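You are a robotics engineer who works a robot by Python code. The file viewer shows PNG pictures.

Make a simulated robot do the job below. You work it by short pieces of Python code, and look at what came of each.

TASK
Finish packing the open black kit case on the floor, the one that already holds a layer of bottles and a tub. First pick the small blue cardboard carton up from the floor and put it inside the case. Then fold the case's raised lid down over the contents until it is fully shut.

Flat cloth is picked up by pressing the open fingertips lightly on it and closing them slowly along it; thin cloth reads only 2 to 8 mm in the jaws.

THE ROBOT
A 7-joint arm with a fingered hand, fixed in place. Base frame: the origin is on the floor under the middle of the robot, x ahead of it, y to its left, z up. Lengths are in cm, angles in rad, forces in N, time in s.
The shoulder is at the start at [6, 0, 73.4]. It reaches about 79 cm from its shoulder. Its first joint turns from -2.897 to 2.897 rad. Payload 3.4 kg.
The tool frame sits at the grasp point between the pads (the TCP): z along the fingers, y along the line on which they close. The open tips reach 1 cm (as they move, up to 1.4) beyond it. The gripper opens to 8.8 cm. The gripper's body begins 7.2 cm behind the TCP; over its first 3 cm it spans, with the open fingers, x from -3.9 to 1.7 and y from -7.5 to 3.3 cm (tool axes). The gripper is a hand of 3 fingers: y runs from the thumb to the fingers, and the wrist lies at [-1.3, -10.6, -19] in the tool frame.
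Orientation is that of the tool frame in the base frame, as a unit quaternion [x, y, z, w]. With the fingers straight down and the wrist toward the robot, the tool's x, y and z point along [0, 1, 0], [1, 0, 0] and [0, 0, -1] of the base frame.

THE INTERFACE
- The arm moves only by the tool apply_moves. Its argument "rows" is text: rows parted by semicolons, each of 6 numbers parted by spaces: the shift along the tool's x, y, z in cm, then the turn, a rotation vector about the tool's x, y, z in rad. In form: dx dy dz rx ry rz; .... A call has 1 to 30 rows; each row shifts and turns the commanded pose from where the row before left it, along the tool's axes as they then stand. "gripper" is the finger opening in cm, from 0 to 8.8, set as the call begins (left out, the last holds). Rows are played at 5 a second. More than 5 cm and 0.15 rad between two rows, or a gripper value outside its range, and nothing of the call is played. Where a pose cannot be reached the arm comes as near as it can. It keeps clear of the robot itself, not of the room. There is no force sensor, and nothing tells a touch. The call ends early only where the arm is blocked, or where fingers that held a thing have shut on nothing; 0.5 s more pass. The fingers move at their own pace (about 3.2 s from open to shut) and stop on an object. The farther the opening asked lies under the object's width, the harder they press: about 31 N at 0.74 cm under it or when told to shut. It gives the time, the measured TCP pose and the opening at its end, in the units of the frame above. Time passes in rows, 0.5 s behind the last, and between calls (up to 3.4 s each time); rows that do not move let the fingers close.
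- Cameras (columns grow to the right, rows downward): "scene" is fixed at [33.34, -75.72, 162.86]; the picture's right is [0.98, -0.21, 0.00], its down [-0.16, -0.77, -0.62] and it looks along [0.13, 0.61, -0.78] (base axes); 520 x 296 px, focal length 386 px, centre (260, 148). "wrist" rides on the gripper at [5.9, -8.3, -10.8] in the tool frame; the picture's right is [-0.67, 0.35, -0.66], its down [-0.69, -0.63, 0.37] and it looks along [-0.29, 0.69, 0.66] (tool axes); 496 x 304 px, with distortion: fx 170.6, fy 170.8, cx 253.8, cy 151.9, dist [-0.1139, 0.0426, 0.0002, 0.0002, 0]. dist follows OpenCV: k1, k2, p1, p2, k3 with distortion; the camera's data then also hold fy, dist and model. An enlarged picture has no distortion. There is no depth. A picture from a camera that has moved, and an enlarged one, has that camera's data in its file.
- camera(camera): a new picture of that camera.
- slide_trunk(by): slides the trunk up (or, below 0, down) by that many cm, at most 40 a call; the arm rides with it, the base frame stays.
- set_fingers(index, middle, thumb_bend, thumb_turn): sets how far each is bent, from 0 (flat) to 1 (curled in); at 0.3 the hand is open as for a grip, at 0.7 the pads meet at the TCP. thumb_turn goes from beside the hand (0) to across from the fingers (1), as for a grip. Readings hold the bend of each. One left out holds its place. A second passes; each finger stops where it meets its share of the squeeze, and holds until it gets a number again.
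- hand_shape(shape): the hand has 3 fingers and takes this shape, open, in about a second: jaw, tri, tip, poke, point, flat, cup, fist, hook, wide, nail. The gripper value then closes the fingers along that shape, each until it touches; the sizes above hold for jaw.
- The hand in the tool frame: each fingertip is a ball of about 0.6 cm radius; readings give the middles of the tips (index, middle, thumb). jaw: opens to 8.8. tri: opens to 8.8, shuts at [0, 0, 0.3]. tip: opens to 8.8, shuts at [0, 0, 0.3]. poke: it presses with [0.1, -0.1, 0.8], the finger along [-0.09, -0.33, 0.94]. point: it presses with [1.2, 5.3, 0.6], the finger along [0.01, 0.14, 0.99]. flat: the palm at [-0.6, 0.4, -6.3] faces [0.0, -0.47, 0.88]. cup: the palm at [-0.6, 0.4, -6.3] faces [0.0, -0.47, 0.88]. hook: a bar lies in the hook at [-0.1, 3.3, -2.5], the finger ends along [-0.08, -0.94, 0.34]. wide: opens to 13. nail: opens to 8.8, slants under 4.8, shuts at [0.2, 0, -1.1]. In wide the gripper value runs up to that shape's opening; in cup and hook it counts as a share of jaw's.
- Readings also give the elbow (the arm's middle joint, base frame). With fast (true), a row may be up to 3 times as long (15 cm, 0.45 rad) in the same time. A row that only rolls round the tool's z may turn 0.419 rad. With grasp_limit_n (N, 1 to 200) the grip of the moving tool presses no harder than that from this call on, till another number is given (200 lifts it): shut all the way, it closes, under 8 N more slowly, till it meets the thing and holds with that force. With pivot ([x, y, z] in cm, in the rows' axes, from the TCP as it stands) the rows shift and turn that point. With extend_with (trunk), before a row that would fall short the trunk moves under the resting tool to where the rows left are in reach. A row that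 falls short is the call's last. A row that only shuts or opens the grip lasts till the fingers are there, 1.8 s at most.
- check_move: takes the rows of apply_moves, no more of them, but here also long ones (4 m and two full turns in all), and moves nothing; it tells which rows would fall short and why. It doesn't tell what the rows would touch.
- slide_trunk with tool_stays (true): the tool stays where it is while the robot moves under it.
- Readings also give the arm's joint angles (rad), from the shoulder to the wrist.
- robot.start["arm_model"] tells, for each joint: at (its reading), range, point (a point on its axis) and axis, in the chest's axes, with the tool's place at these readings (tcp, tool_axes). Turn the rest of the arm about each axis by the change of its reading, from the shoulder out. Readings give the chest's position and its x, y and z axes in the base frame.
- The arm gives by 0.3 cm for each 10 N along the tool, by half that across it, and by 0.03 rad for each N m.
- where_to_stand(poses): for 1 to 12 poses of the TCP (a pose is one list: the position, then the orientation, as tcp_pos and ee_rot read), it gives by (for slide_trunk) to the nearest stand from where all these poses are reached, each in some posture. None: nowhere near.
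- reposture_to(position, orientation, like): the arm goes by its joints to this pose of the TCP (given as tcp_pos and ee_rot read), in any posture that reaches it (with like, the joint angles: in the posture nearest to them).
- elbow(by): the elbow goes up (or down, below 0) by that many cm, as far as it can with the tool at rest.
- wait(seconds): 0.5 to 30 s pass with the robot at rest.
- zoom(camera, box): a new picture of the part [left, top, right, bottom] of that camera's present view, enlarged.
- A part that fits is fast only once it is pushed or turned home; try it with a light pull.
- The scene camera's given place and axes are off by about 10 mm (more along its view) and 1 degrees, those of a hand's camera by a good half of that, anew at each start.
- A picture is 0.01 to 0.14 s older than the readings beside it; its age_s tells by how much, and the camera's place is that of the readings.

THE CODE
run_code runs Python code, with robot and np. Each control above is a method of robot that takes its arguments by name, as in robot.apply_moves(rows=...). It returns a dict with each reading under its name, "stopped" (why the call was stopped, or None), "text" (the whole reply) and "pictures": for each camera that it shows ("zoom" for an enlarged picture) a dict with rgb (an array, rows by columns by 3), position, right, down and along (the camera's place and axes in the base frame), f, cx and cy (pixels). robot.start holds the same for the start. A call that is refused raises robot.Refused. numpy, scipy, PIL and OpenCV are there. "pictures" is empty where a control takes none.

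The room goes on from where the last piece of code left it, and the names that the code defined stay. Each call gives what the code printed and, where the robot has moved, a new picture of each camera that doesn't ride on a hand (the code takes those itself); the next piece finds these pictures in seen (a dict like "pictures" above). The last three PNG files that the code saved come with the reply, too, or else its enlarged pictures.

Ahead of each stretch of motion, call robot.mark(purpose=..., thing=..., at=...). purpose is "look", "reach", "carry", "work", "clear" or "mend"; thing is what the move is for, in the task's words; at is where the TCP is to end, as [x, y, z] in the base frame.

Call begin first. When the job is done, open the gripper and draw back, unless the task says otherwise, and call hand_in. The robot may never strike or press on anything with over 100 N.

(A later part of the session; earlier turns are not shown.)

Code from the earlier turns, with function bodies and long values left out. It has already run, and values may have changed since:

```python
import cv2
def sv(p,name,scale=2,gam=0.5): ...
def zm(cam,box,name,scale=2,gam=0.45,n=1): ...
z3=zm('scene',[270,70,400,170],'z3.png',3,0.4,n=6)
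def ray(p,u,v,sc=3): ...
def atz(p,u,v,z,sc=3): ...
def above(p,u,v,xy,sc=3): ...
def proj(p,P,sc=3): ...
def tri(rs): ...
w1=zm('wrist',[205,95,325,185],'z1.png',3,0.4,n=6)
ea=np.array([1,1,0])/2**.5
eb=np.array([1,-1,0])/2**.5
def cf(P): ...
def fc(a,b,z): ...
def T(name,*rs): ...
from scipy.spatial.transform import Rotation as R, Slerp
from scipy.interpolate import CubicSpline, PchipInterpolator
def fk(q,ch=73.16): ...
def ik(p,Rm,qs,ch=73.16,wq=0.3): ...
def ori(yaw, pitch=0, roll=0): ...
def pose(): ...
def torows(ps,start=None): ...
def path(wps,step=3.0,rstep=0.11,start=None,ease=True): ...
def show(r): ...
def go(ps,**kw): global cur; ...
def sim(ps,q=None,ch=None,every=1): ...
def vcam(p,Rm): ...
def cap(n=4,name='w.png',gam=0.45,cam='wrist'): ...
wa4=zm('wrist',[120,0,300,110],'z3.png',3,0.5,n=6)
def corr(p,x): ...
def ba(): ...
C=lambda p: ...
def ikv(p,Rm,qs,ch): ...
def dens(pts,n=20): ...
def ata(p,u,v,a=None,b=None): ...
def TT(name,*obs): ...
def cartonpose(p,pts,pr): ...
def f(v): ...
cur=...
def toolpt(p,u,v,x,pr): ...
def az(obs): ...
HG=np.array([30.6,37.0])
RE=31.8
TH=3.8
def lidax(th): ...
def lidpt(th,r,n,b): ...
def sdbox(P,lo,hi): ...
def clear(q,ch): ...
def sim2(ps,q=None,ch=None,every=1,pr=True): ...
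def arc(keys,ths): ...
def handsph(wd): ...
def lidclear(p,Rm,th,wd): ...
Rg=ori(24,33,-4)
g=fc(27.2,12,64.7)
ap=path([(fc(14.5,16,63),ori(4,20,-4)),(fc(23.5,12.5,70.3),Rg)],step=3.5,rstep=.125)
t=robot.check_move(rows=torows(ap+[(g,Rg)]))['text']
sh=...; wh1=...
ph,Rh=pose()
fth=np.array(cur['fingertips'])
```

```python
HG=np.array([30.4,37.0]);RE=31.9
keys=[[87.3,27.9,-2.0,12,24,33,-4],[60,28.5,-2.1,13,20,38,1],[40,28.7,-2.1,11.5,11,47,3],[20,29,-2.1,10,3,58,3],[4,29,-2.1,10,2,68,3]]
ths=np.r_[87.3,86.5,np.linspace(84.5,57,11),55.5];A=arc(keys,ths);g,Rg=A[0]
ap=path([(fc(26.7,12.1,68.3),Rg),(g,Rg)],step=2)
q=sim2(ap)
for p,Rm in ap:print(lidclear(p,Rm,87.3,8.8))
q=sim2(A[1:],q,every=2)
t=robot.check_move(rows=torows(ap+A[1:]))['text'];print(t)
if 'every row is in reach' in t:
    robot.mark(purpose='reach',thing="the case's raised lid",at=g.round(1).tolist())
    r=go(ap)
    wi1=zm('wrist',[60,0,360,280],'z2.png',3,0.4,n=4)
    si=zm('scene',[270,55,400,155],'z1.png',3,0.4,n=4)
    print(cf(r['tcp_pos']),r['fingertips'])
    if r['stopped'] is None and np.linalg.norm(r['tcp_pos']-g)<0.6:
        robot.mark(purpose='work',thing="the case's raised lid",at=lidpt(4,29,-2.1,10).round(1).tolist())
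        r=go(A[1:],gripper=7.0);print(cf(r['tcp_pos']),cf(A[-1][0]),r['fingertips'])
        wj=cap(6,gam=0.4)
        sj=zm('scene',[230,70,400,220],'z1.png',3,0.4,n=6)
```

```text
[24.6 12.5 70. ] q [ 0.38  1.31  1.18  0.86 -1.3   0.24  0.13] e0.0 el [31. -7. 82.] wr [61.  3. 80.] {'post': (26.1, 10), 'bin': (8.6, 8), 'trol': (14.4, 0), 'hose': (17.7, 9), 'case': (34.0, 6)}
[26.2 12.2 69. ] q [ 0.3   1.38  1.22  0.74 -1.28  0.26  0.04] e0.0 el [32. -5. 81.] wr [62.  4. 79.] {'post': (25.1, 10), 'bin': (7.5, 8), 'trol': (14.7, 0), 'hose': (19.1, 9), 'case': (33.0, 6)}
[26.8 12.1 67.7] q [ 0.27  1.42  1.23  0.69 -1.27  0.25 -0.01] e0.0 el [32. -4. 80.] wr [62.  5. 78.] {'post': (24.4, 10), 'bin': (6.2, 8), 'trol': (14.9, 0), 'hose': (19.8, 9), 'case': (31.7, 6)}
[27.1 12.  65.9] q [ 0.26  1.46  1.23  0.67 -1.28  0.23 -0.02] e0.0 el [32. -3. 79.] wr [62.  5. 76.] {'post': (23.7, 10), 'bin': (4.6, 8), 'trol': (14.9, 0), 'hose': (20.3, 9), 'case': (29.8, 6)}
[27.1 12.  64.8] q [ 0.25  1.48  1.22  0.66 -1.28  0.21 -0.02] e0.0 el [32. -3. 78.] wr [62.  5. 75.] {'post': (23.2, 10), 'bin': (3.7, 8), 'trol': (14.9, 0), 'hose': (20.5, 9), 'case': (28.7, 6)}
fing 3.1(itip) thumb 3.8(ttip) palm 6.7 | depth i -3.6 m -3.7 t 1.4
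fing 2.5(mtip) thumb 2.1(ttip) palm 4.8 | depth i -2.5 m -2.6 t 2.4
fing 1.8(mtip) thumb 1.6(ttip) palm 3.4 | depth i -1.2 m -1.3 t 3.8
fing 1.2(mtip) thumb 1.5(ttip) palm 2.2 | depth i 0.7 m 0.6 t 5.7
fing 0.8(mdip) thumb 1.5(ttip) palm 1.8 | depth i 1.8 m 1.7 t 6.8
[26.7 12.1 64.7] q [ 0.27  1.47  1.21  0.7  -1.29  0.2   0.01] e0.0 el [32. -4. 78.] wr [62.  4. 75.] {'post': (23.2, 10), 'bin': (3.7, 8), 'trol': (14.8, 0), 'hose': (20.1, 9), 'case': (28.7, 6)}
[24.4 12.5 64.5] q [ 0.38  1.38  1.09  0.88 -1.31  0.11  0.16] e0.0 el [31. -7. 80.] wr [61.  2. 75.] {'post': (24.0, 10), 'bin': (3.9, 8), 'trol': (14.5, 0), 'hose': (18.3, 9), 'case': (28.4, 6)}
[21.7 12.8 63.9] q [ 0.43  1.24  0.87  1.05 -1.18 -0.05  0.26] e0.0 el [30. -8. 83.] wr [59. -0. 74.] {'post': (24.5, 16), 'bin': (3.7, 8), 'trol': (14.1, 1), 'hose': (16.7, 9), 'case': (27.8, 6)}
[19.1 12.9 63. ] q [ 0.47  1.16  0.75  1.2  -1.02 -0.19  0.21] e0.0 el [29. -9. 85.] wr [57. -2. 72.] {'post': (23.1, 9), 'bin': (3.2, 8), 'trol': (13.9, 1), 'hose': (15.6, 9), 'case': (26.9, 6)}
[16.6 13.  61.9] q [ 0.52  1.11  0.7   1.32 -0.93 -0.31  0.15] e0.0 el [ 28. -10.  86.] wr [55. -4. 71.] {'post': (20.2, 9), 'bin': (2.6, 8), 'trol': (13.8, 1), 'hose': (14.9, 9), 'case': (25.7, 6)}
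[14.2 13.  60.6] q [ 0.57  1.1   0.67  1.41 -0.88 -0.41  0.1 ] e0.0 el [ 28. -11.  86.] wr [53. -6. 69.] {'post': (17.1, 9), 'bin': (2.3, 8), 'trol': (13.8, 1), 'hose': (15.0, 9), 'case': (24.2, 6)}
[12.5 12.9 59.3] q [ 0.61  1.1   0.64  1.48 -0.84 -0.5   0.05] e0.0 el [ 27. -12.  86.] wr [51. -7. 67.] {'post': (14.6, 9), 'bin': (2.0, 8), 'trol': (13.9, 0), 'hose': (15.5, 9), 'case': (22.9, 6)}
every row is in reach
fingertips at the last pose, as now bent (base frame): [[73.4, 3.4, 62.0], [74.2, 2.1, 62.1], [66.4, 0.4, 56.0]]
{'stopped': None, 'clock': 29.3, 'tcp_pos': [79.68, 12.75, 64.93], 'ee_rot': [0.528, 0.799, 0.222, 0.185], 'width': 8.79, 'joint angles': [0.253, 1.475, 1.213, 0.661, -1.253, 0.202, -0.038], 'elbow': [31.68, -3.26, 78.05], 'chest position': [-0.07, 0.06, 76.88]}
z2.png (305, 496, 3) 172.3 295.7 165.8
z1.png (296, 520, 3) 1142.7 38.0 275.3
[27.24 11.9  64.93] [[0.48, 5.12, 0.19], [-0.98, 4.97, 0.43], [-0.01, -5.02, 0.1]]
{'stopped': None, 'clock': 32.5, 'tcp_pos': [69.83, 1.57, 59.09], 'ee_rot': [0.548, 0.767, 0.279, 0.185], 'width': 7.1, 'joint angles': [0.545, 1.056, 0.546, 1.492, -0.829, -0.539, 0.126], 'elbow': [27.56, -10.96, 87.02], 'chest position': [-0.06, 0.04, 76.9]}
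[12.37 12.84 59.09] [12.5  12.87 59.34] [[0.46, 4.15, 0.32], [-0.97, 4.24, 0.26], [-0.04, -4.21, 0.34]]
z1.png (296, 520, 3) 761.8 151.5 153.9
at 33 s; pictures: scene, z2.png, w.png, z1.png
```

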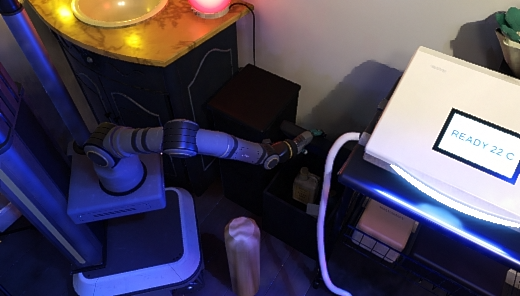

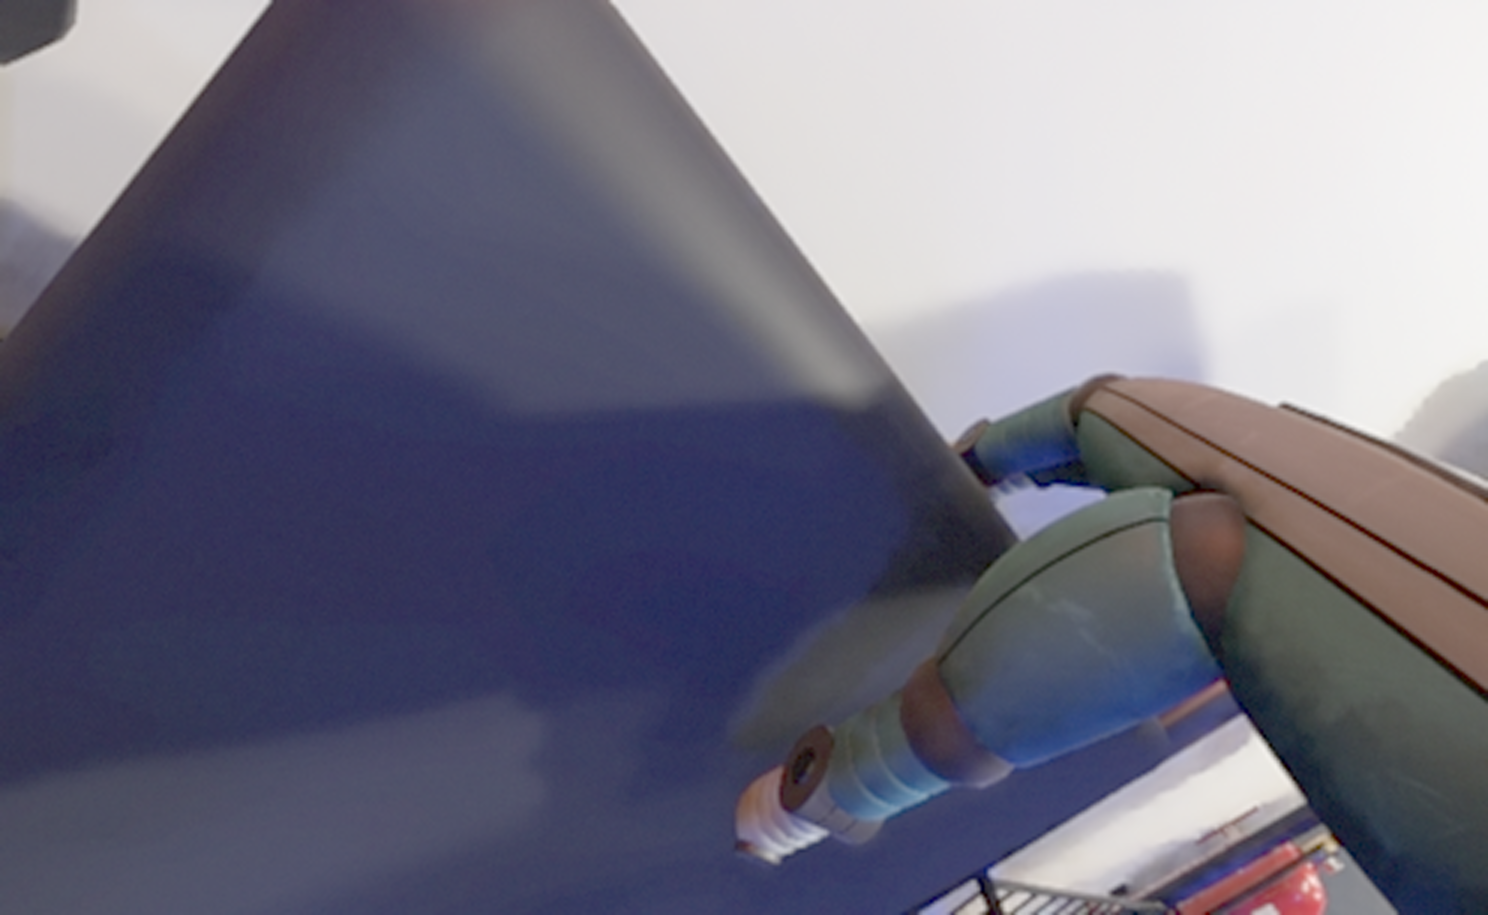

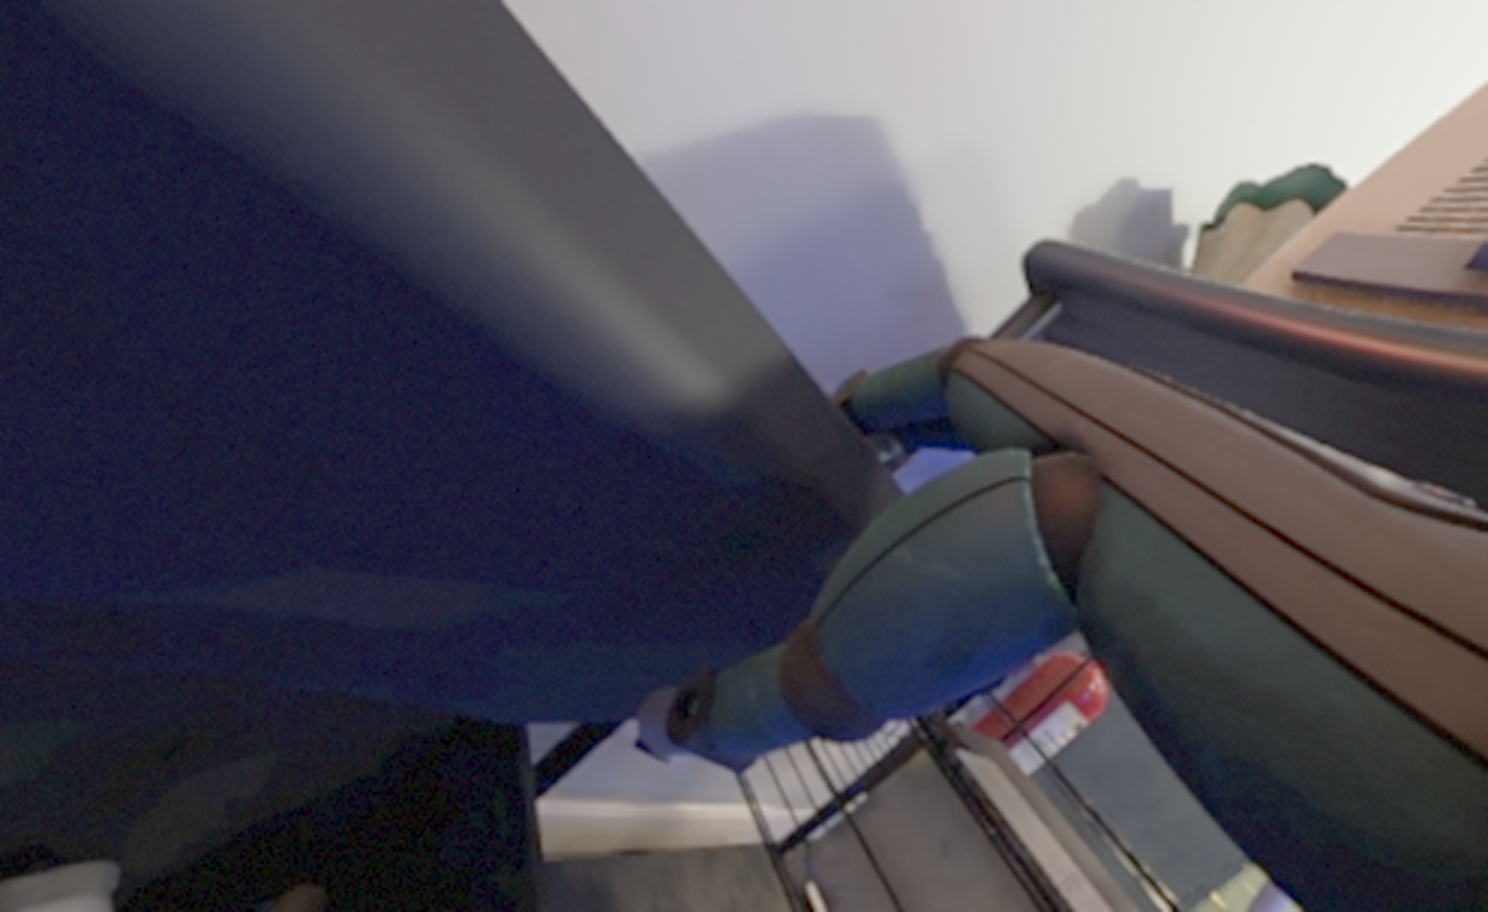

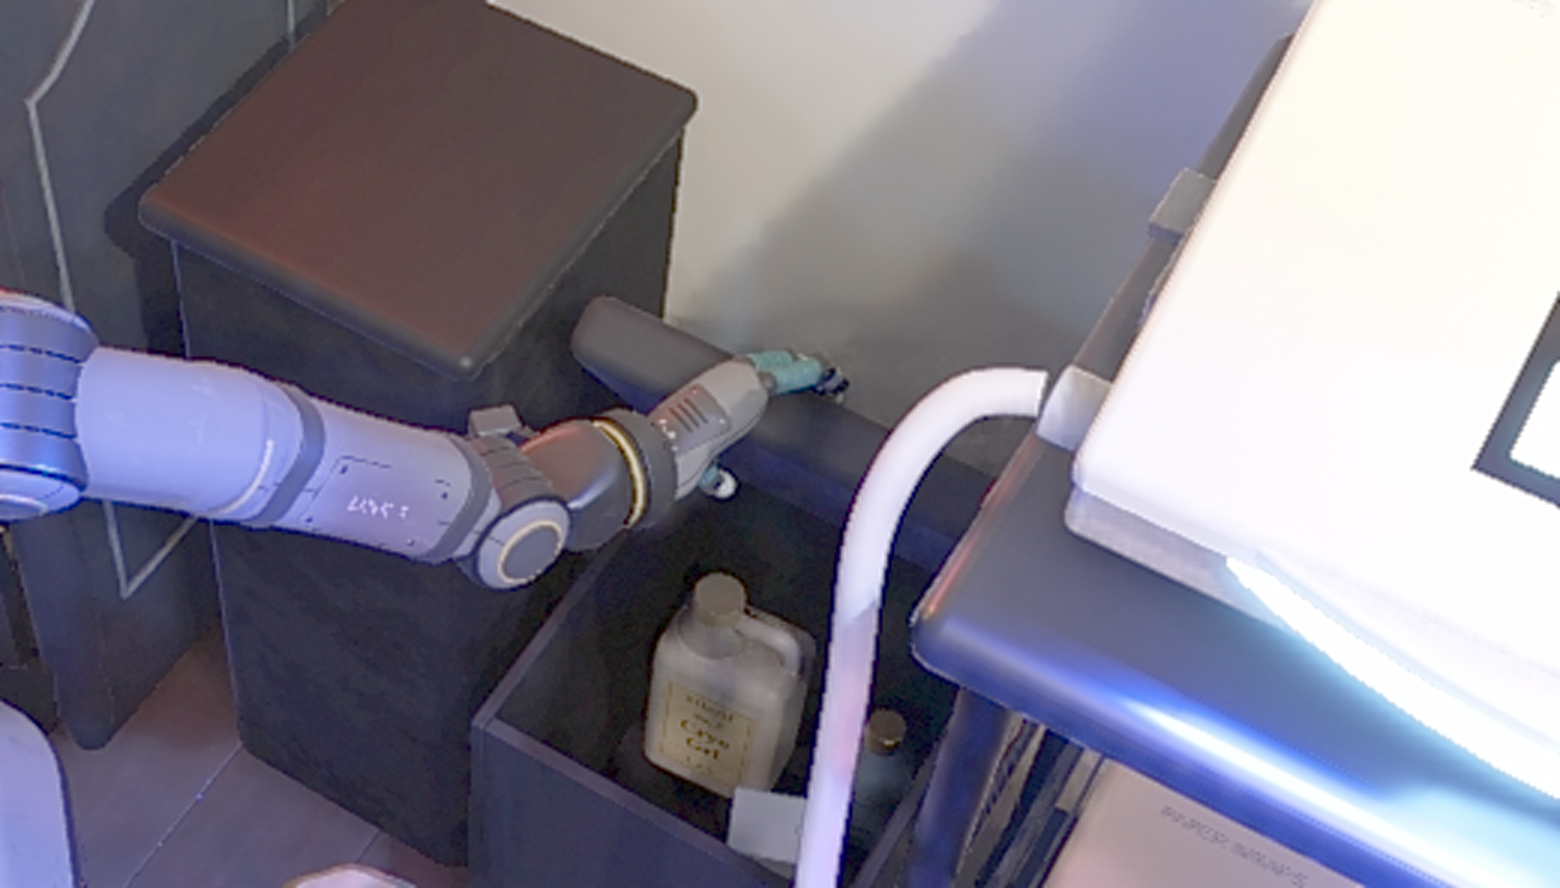

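```python
pj,Rj=pose()
P1=az([(z3,600,146),(z3,1130,371),(wh1,400,114),(wh1,720,355),(wh1,1020,582)])[0]
print('outer now',az([(sj,640,312),(sj,720,348),(sj,880,424),(wj,520,22),(wj,640,165),(wj,790,348),(wj,895,480)]))
print('inner now',az([(sj,580,352),(sj,640,385),(wj,400,160),(wj,600,315),(wj,690,385)]))
print('left corner',ata(sj,603,296,b=0.6),ata(sj,572,345,b=0.0),ata(sj,625,405,b=0.0))
print('right edge',[ata(wj,*q,b=27.8) for q in[(530,723),(630,719),(930,714),(1070,632)]])
im=cv2.imread('w.png');im2=cv2.imread('z1.png')
for th,col in((54,(0,0,255)),(57.5,(0,255,0))):
    for r_,n_ in((RE-0.05,-0.6),(RE-.25,-TH+.25)):
        L=np.array([lidpt(th,r_,n_,b) for b in np.linspace(0,28,40)])
        cv2.polylines(im,[proj(C(wj),L[2:]).astype(np.int32)],False,col,1);cv2.polylines(im2,[proj(C(sj),L).astype(np.int32)],False,col,1)
    L=np.array([lidpt(th,r_,-TH+.1,27.8) for r_ in np.linspace(-4,RE,40)]);cv2.polylines(im,[proj(C(wj),L).astype(np.int32)],False,col,1)
    print(th,cf(lidpt(th,RE-.05,-.6,0)),cf(lidpt(th,RE-.25,-TH+.25,0)),lidclear(pj,Rj,th,7.1))
cv2.imwrite('a.png',im);cv2.imwrite('b.png',im2)
```

```text
outer now (array([12.77, 63.65]), array([ 0.05, -0.04, -0.01,  0.01, -0.01, -0.01, -0.  ]))
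inner now (array([ 9.44, 61.82]), array([-0.11,  0.1 ,  0.14, -0.02, -0.12]))
left corner [13.04  0.6  63.12] [10.73 -0.   60.59] [18.64 -0.   46.91]
right edge [array([27.79, 27.8 , 33.29]), array([21.98, 27.8 , 42.35]), array([10.94, 27.8 , 58.18]), array([ 9.66, 27.8 , 65.17])]
54 [11.19  0.   62.41] [ 8.92  0.   60.52] fing 1.3(mtip) thumb 0.3(tmcp) palm 1.3 | depth i 3.4 m 3.1 t 4.1
57.5 [12.78  0.   63.54] [10.4   0.   61.79] fing -0.4(mtip) thumb 2.0(tmcp) palm 2.1 | depth i 3.3 m 3.0 t 4.5
at 33 s; pictures: a.png, b.png
```

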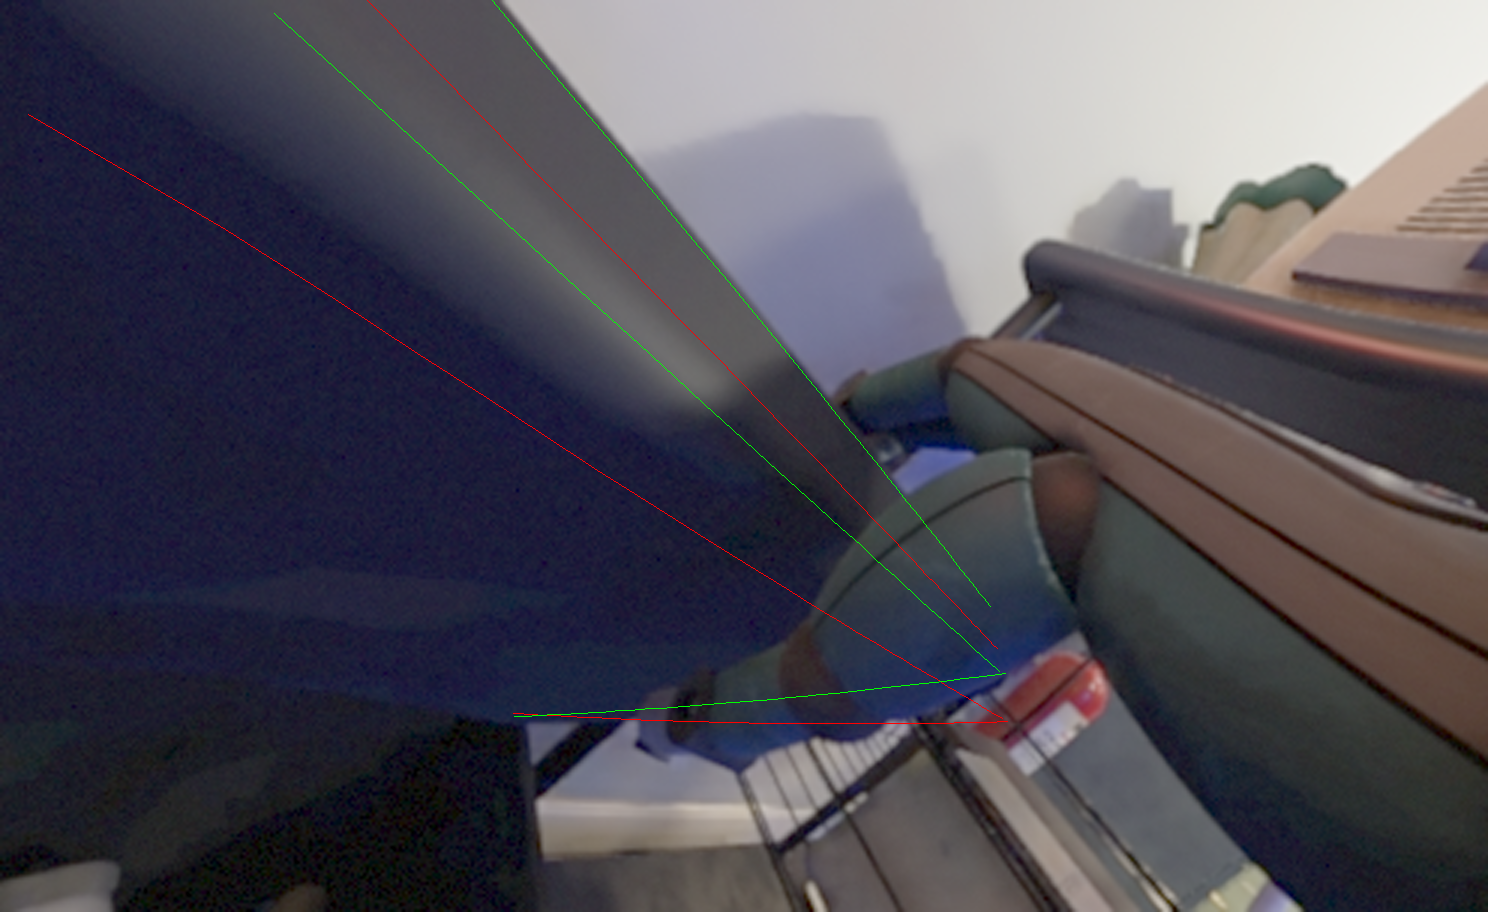

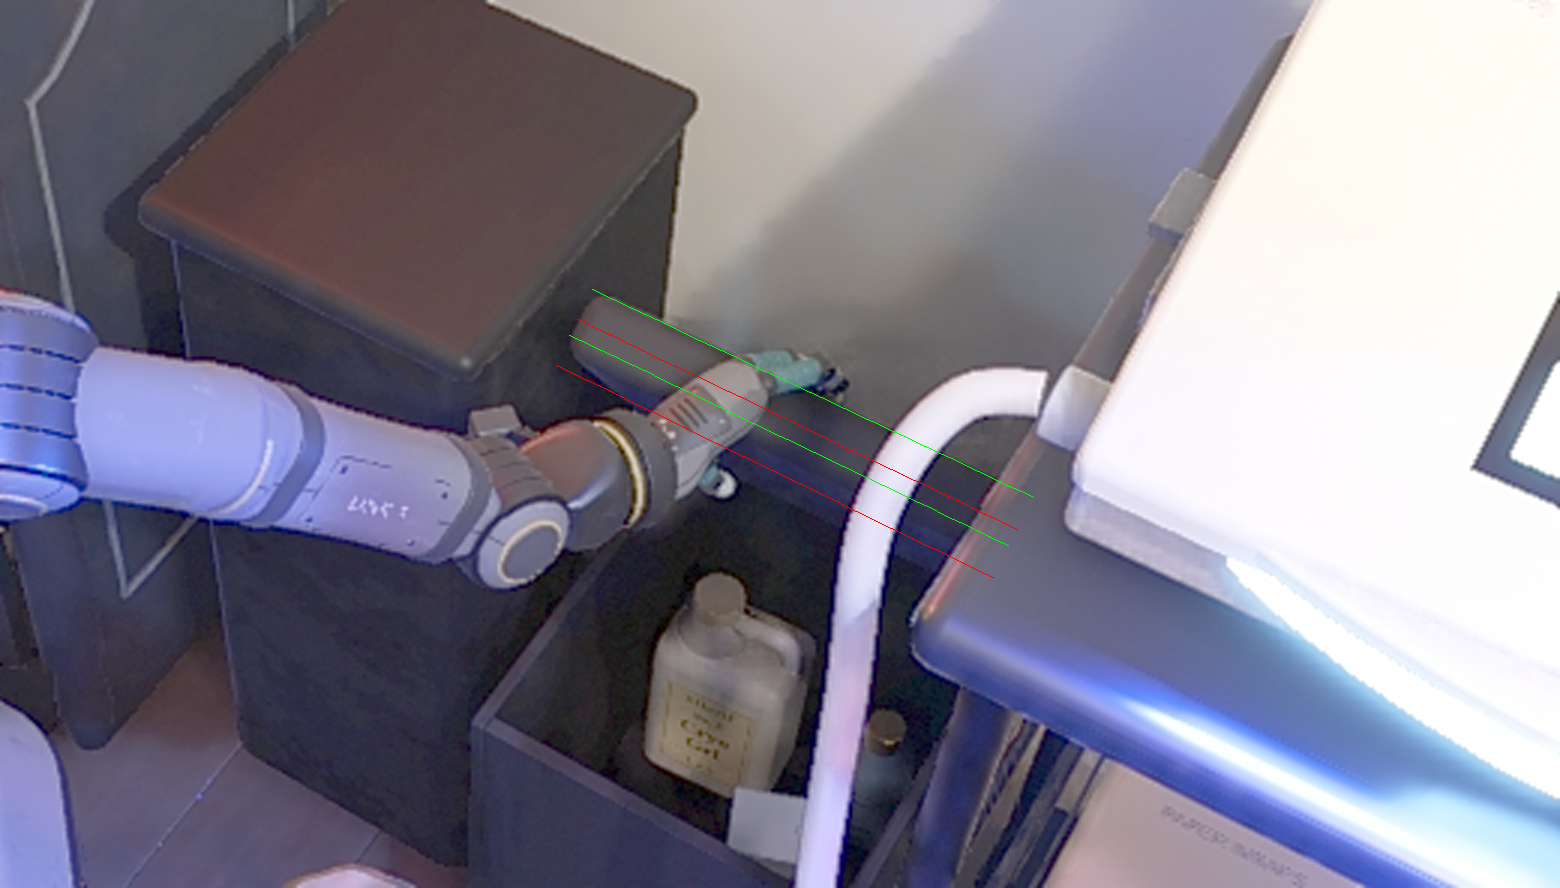

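```python
TH=4.3
keys=[[87.3,27.9,-2.0,12,24,33,-4],[60,28.5,-2.1,13,20,38,1],[40,29.0,-2.1,11.5,11,48,3],[17,29.5,-2.1,10,2,62,3],[4,29.5,-2.1,10,2,68,3]]
ths=np.r_[54,np.linspace(51.5,18.5,13),17];A=arc(keys,ths)
q=sim2(A,every=2)
for (p,Rm),t in list(zip(A,ths))[::2]: print(round(t),lidclear(p,Rm,t+1.3,7.1))
t=robot.check_move(rows=torows(A))['text'];print(t)
qq=np.array(cur['joint angles']);mn=9
for p,Rm in A:
    qq,e=ik(p,Rm,qq,76.9);mn=min(mn,min(v[0] for v in clear(qq,76.9).values()))
print(mn)
if 'every row is in reach' in t and mn>1.2:
    r=go(A);print(cf(r['tcp_pos']),cf(A[-1][0]),r['fingertips'])
    wk=cap(6,gam=0.4)
    sk=zm('scene',[200,110,380,260],'z1.png',3,0.4,n=6)
```

```text
[11.9 12.8 58.9] q [ 0.55  1.06  0.54  1.51 -0.81 -0.58  0.1 ] e0.0 el [ 27. -11.  87.] wr [51. -7. 67.] {'post': (13.7, 9), 'bin': (1.9, 8), 'trol': (14.0, 0), 'hose': (15.8, 9), 'case': (22.5, 6)}
[ 9.8 12.3 57.3] q [ 0.58  1.08  0.52  1.6  -0.73 -0.72  0.01] e0.0 el [ 27. -12.  87.] wr [48. -7. 64.] {'post': (10.6, 9), 'bin': (1.8, 8), 'trol': (14.4, 0), 'hose': (17.4, 5), 'case': (20.7, 6)}
[ 7.9 11.8 55.3] q [ 0.61  1.13  0.5   1.66 -0.68 -0.87 -0.08] e0.0 el [ 27. -13.  85.] wr [46. -8. 61.] {'post': (7.5, 9), 'bin': (2.4, 8), 'trol': (14.8, 0), 'hose': (18.1, 4), 'case': (18.6, 6)}
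[ 6.1 11.3 53.1] q [ 0.62  1.2   0.48  1.69 -0.67 -1.01 -0.14] e0.0 el [ 28. -14.  83.] wr [44. -8. 57.] {'post': (4.9, 9), 'bin': (3.3, 8), 'trol': (15.3, 0), 'hose': (19.2, 4), 'case': (16.3, 6)}
[ 4.6 10.9 50.8] q [ 0.63  1.3   0.46  1.68 -0.66 -1.15 -0.2 ] e0.0 el [ 28. -14.  81.] wr [42. -7. 54.] {'post': (3.5, 9), 'bin': (4.1, 8), 'trol': (15.7, 0), 'hose': (20.1, 2), 'case': (13.8, 6)}
[ 3.2 10.4 48.3] q [ 0.64  1.42  0.43  1.64 -0.67 -1.28 -0.24] e0.0 el [ 28. -14.  78.] wr [40. -7. 50.] {'post': (3.6, 9), 'bin': (4.8, 8), 'trol': (16.2, 0), 'hose': (21.0, 2), 'case': (11.2, 6)}
[ 2.2 10.1 45.7] q [ 0.63  1.55  0.41  1.55 -0.7  -1.38 -0.26] e0.0 el [ 28. -14.  74.] wr [39. -7. 46.] {'post': (3.7, 17), 'bin': (5.4, 8), 'trol': (16.6, 0), 'hose': (21.5, 2), 'case': (8.5, 6)}
[ 1.6 10.  43.6] q [ 0.61  1.65  0.39  1.44 -0.73 -1.44 -0.24] e0.0 el [ 28. -14.  72.] wr [39. -7. 43.] {'post': (3.5, 17), 'bin': (5.8, 8), 'trol': (16.8, 0), 'hose': (21.9, 1), 'case': (6.3, 6)}
54 fing 0.2(mtip) thumb 1.0(tmcp) palm 1.6 | depth i 3.1 m 2.8 t 4.1
49 fing 0.1(mtip) thumb 0.9(tmcp) palm 1.6 | depth i 3.1 m 2.7 t 3.9
43 fing 0.1(mtip) thumb 0.8(tmcp) palm 1.5 | depth i 3.1 m 2.6 t 3.6
38 fing 0.1(mtip) thumb 0.7(tmcp) palm 1.5 | depth i 3.1 m 2.5 t 3.4
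32 fing 0.1(mtip) thumb 0.6(tmcp) palm 1.4 | depth i 3.1 m 2.4 t 3.1
27 fing 0.2(mtip) thumb 0.6(tmcp) palm 1.3 | depth i 3.0 m 2.3 t 2.9
21 fing 0.2(mtip) thumb 0.6(tmcp) palm 1.2 | depth i 3.1 m 2.3 t 2.6
17 fing 0.3(mtip) thumb 0.6(tmcp) palm 1.2 | depth i 3.2 m 2.3 t 2.5
every row is in reach
fingertips at the last pose, as now bent (base frame): [[62.5, -3.6, 47.2], [62.6, -5.0, 47.2], [58.6, -4.2, 39.8]]
1.8
{'stopped': None, 'clock': 36.1, 'tcp_pos': [60.12, -4.12, 43.74], 'ee_rot': [0.584, 0.627, 0.387, 0.342], 'width': 7.01, 'joint angles': [0.604, 1.641, 0.38, 1.447, -0.726, -1.443, -0.23], 'elbow': [27.96, -13.15, 71.98], 'chest position': [-0.07, 0.04, 76.9]}
[ 1.48 10.   43.74] [ 1.58 10.   43.62] [[0.56, 3.99, 0.26], [-0.92, 4.07, 0.27], [-0.04, -4.21, 0.34]]
z1.png (296, 520, 3) 761.8 200.8 75.0
at 36 s; pictures: scene, w.png, z1.png
```

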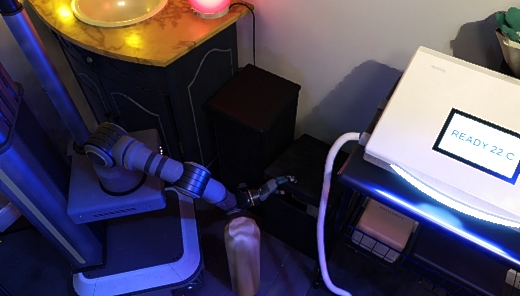

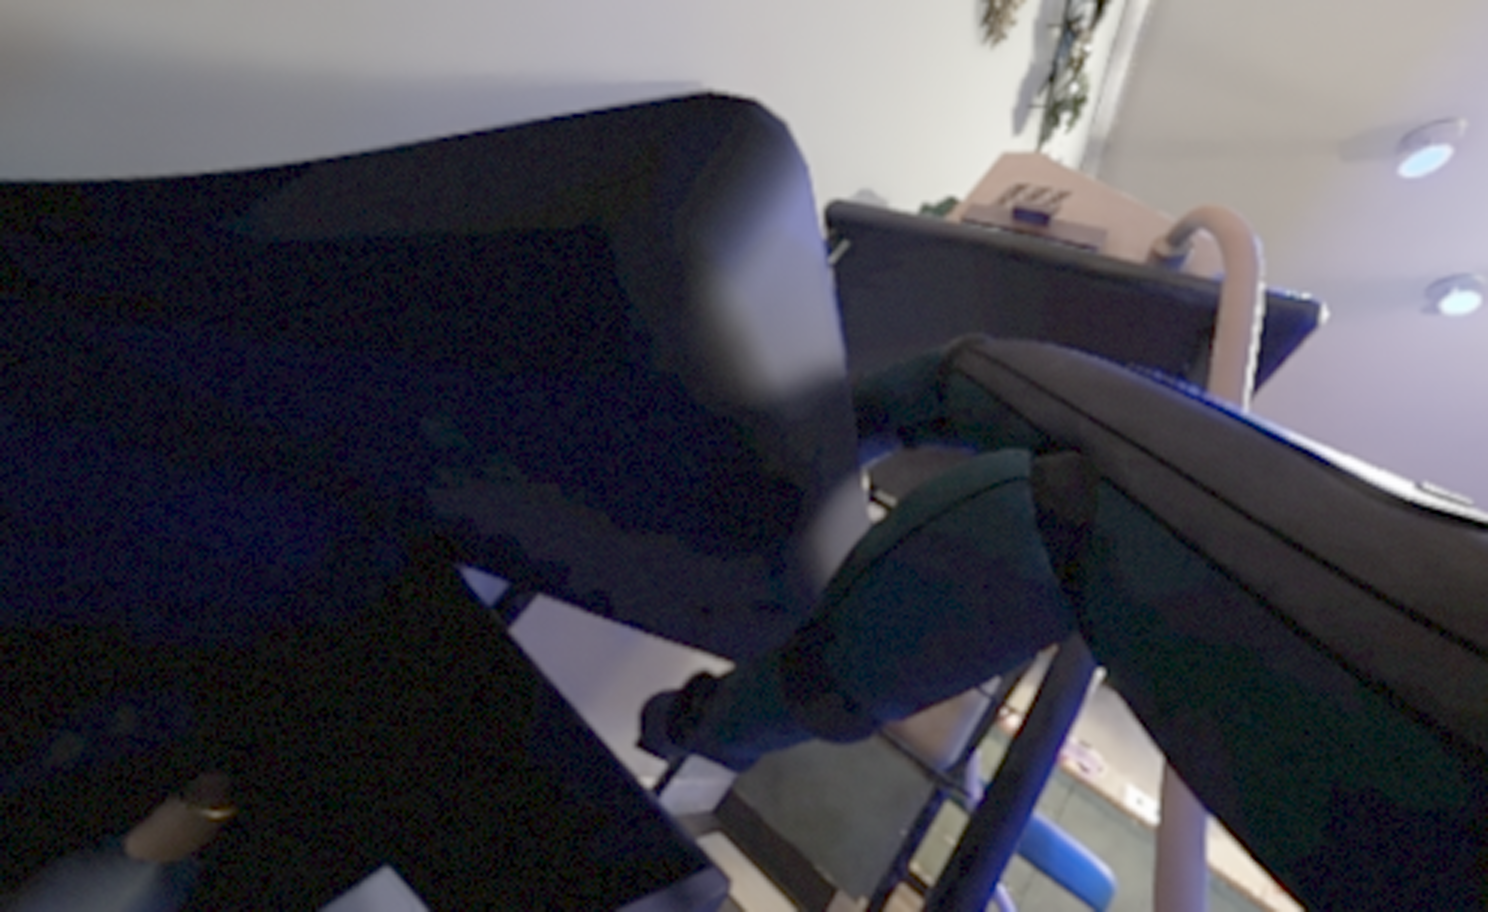

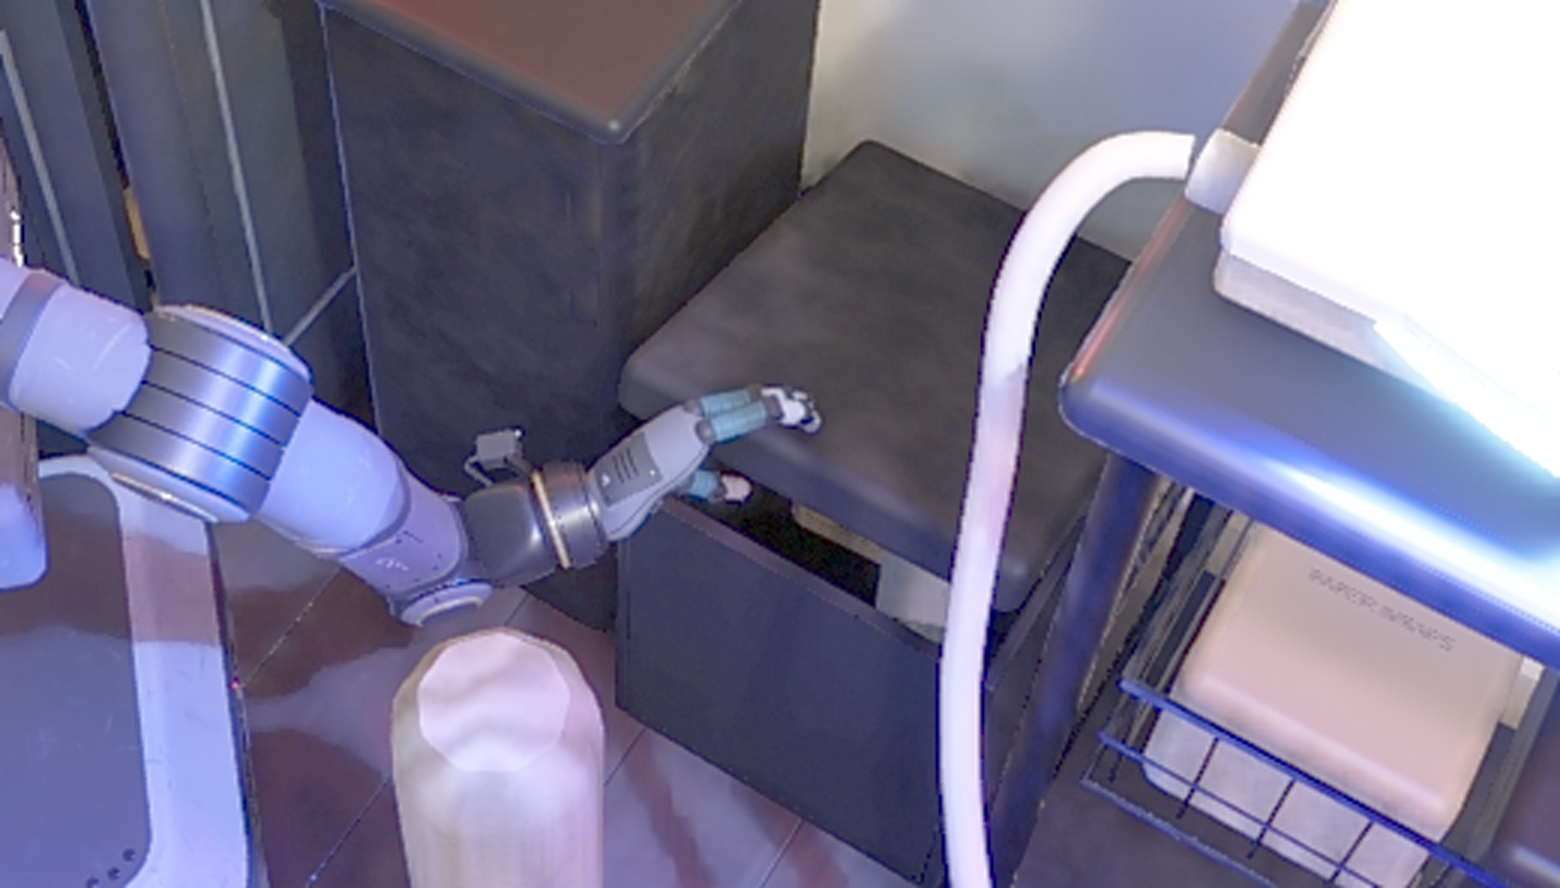

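```python
pk,Rk=pose()
print('tips',cf(pk+np.array(cur['fingertips'])@Rk.T))
im=cv2.imread('w.png');im2=cv2.imread('z1.png')
for th,col in((16.5,(0,0,255)),(19,(0,255,0))):
    for r_,n_ in((RE-0.15,-0.3),(RE-.2,-TH+.25),(-4,-.3)):
        L=np.array([lidpt(th,r_,n_,b) for b in np.linspace(0,28,40)])
        if r_>0:cv2.polylines(im,[proj(C(wk),L).astype(np.int32)],False,col,1)
        cv2.polylines(im2,[proj(C(sk),L).astype(np.int32)],False,col,1)
    L=np.array([lidpt(th,r_,-TH+.1,27.6) for r_ in np.linspace(-4,RE,40)]);cv2.polylines(im,[proj(C(wk),L).astype(np.int32)],False,col,1)
    print(th,lidclear(pk,Rk,th,7.0))
L=np.array([fc(a,28,33) for a in np.linspace(0,34,30)]);cv2.polylines(im,[proj(C(wk),L).astype(np.int32)],False,(255,255,0),1)
cv2.imwrite('a.png',im);cv2.imwrite('b.png',im2)
print('right edge',[ata(wk,*q,b=27.6) for q in[(460,565),(600,615),(730,662)]],'rim',[ata(wk,*q,b=27.8) for q in[(515,635),(650,790),(720,872)]])
print('left top edge',[ata(wk,*q,b=0.1) for q in[(300,163),(500,127),(700,93)]])
```

```text
tips [[ 3.4  10.98 47.16]
 [ 2.48 12.14 47.19]
 [ 0.24  8.89 39.86]]
16.5 fing 1.3(mtip) thumb -0.0(tip_) palm 1.4 | depth i 3.1 m 2.3 t 2.1
19 fing -0.0(mtip) thumb 0.8(tmcp) palm 1.3 | depth i 3.0 m 2.2 t 2.4
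right edge [array([29.26, 27.6 , 33.14]), array([16.05, 27.6 , 37.81]), array([ 6.83, 27.6 , 40.85])] rim [array([20.6 , 27.8 , 32.89]), array([ 6.19, 27.8 , 32.81]), array([ 0.69, 27.8 , 32.61])]
left top edge [array([10.04,  0.1 , 43.6 ]), array([ 4.58,  0.1 , 45.52]), array([ 1.18,  0.1 , 46.68])]
at 36 s; pictures: a.png, b.png
```

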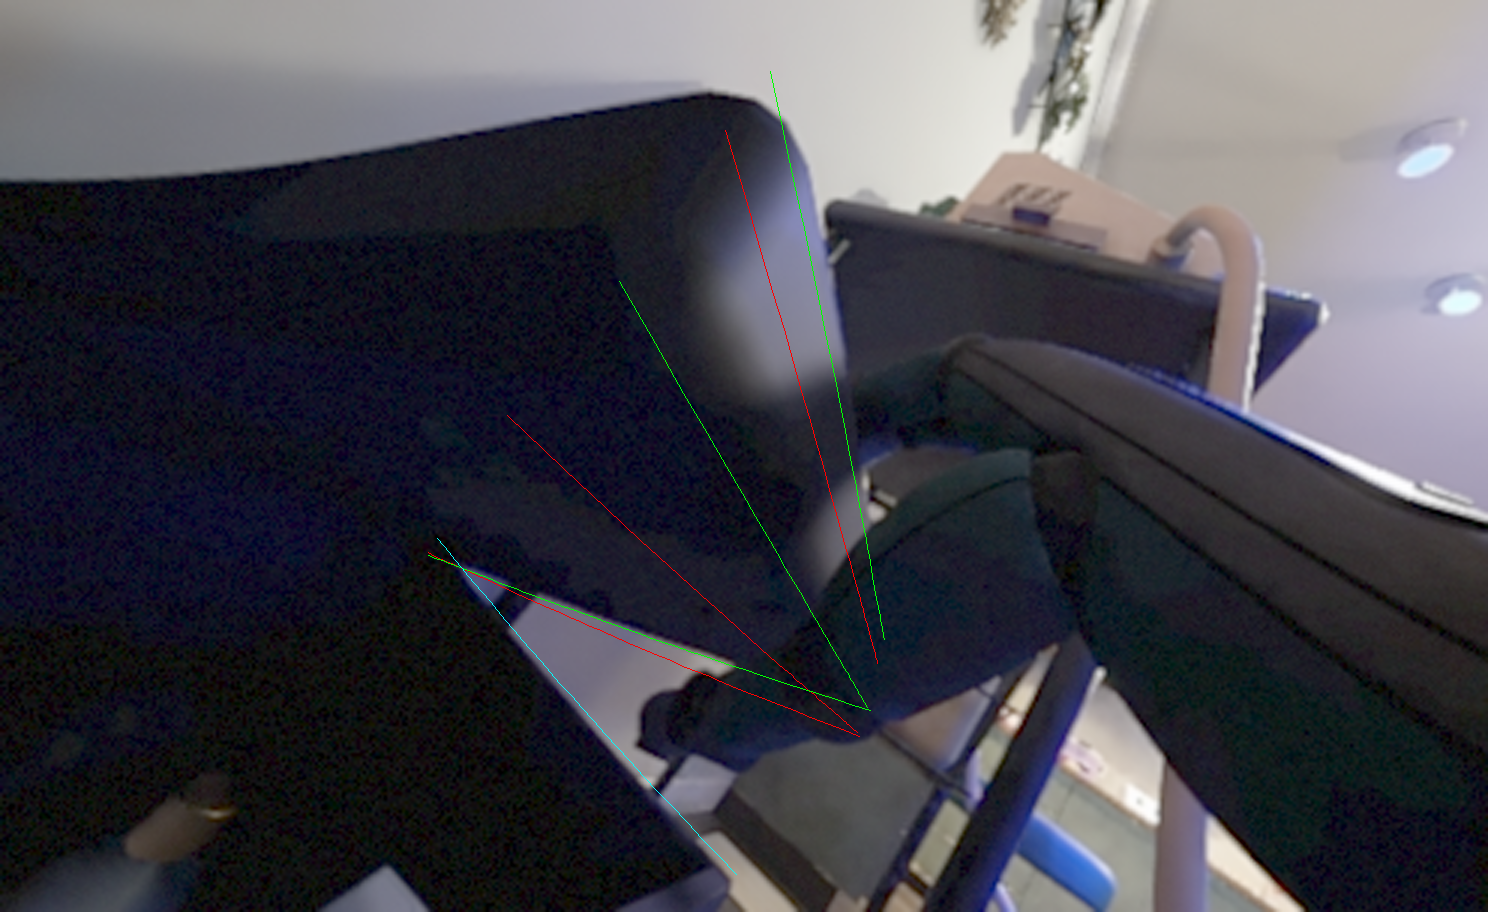

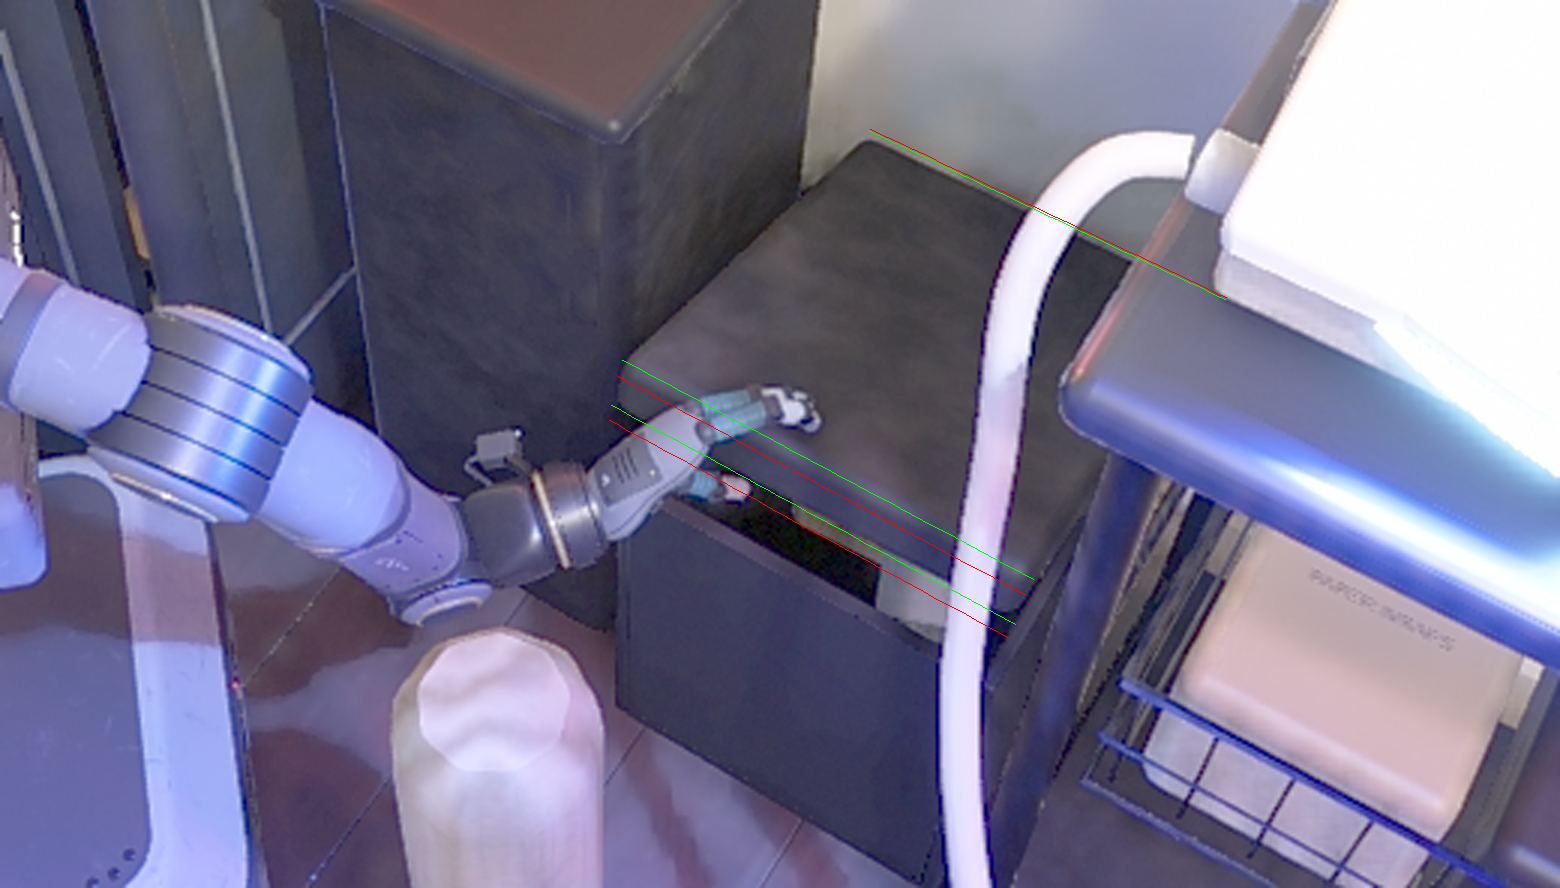

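```python
ftm=np.mean(np.array(cur['fingertips'])[:2],0)
K=np.array([[19,29.27,11.55,2,62,3],[13,29.2,11.1,1,54,2],[7,29.1,10.8,0,48,1],[0,29.0,10.6,0,46,0],[-1,29.0,10.6,0,46,0]])[::-1]
sp=PchipInterpolator(K[:,0],K[:,1:]);ths=[17.8,15.6,13.3,11,8.7,6.5,4.5,2.8,1.4,0.4,-0.3,-0.8];A=[]
for t in ths:
    r_,b_,y_,p_,ro=sp(t);Rm=ori(y_,p_,ro);A.append((lidpt(t,r_,0.68,b_)-Rm@ftm,Rm))
q=sim2(A,every=2)
mn=9
for (p,Rm),t in zip(A,ths):
    S=np.array(list(handsph(7.1).values()));dc=(sdbox(cf(S[:,:3]@Rm.T+p),[0,0,0],[34,28,33])-S[:,3]).min();mn=min(mn,dc)
    print(t,lidclear(p,Rm,max(t,0),7.05),'case %.1f'%dc)
t=robot.check_move(rows=torows(A))['text'];print(t)
if 'every row is in reach' in t and mn>1:
    robot.mark(purpose='work',thing="the case's raised lid",at=A[-1][0].round(1).tolist())
    r=go(A);print(cf(r['tcp_pos']),cf(A[-1][0]),r['fingertips']);p,Rm=pose();print('tips',cf(p+np.array(cur['fingertips'])@Rm.T),np.degrees(R.from_matrix(A[-1][1].T@Rm).as_rotvec()))
    wl=cap(8,gam=0.35)
    sl=zm('scene',[230,130,370,250],'z1.png',3,0.4,n=6)
```

```text
[ 1.2  9.8 43.2] q [ 0.61  1.63  0.38  1.47 -0.71 -1.43 -0.24] e0.0 el [ 28. -14.  72.] wr [38. -7. 43.] {'post': (3.7, 17), 'bin': (6.1, 8), 'trol': (16.9, 0), 'hose': (22.0, 1), 'case': (6.0, 6)}
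[ 0.4  9.2 41.3] q [ 0.62  1.61  0.38  1.53 -0.65 -1.36 -0.28] e0.0 el [ 28. -14.  73.] wr [37. -7. 44.] {'post': (4.1, 17), 'bin': (6.7, 8), 'trol': (17.2, 0), 'hose': (22.6, 1), 'case': (4.3, 6)}
[-0.2  8.7 39.2] q [ 0.61  1.62  0.38  1.54 -0.59 -1.3  -0.31] e0.0 el [ 28. -14.  73.] wr [37. -6. 44.] {'post': (4.6, 17), 'bin': (6.9, 8), 'trol': (17.5, 0), 'hose': (23.3, 2), 'case': (2.9, 6)}
[-0.5  8.5 37.2] q [ 0.6   1.66  0.37  1.5  -0.57 -1.28 -0.32] e0.0 el [ 28. -13.  71.] wr [37. -6. 42.] {'post': (4.8, 16), 'bin': (7.0, 8), 'trol': (17.6, 0), 'hose': (24.2, 2), 'case': (1.9, 6)}
[-0.6  8.4 35.7] q [ 0.59  1.7   0.36  1.45 -0.56 -1.26 -0.32] e0.0 el [ 28. -13.  70.] wr [36. -6. 41.] {'post': (4.9, 16), 'bin': (7.0, 8), 'trol': (17.7, 0), 'hose': (24.9, 2), 'case': (1.7, 6)}
[-0.6  8.4 34.8] q [ 0.58  1.73  0.36  1.42 -0.57 -1.26 -0.31] e0.0 el [ 28. -13.  70.] wr [36. -6. 40.] {'post': (5.0, 16), 'bin': (7.0, 8), 'trol': (17.7, 0), 'hose': (25.4, 2), 'case': (1.8, 6)}
[-0.6  8.4 34.6] q [ 0.58  1.74  0.36  1.4  -0.57 -1.26 -0.31] e0.0 el [ 28. -13.  69.] wr [36. -6. 40.] {'post': (5.1, 16), 'bin': (7.0, 8), 'trol': (17.7, 0), 'hose': (25.5, 2), 'case': (1.8, 6)}
17.8 fing -0.0(mtip) thumb 0.8(tmcp) palm 1.5 | depth i 3.1 m 2.2 t 2.1 case 5.9
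15.6 fing 0.0(mtip) thumb 0.9(tip_) palm 1.8 | depth i 3.1 m 2.2 t 1.5 case 5.0
13.3 fing 0.0(mtip) thumb 0.8(tip_) palm 2.0 | depth i 3.2 m 2.3 t 1.0 case 4.2
11 fing 0.0(mtip) thumb 0.7(tip_) palm 2.1 | depth i 3.2 m 2.3 t 0.5 case 3.5
8.7 fing 0.0(mtip) thumb 0.7(tip_) palm 2.1 | depth i 3.3 m 2.3 t 0.1 case 2.9
6.5 fing 0.1(mtip) thumb 0.8(tip_) palm 2.1 | depth i 3.3 m 2.4 t -0.2 case 2.3
4.5 fing 0.1(mtip) thumb 0.9(tip_) palm 2.2 | depth i 3.4 m 2.4 t -0.5 case 1.9
2.8 fing 0.1(mtip) thumb 0.9(ttip) palm 2.2 | depth i 3.4 m 2.4 t -0.7 case 1.8
1.4 fing 0.1(mtip) thumb 0.9(ttip) palm 2.2 | depth i 3.4 m 2.4 t -0.8 case 1.8
0.4 fing 0.1(mtip) thumb 0.9(ttip) palm 2.2 | depth i 3.4 m 2.4 t -0.9 case 1.8
-0.3 fing -0.0(itip) thumb 1.1(ttip) palm 2.2 | depth i 3.4 m 2.4 t -1.0 case 1.9
-0.8 fing -0.3(itip) thumb 1.2(tip_) palm 2.2 | depth i 3.4 m 2.4 t -1.0 case 1.9
every row is in reach
fingertips at the last pose, as now bent (base frame): [[60.6, -3.9, 37.1], [60.7, -5.4, 37.2], [55.0, -4.4, 31.2]]
{'stopped': None, 'clock': 39.2, 'tcp_pos': [57.63, -4.44, 34.92], 'ee_rot': [0.647, 0.648, 0.285, 0.284], 'width': 7.25, 'joint angles': [0.583, 1.756, 0.368, 1.391, -0.59, -1.274, -0.307], 'elbow': [27.73, -12.76, 69.02], 'chest position': [-0.07, 0.05, 76.92]}
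[-0.5   8.46 34.92] [-0.59  8.36 34.56] [[0.44, 4.36, 0.22], [-1.0, 4.44, 0.35], [-0.04, -4.21, 0.34]]
tips [[ 2.01 10.35 37.98]
 [ 1.1  11.48 37.95]
 [-2.37  6.66 31.59]] [-1.44  0.11 -0.04]
z1.png (296, 520, 3) 952.2 161.3 44.4
at 39 s; pictures: scene, w.png, z1.png
```

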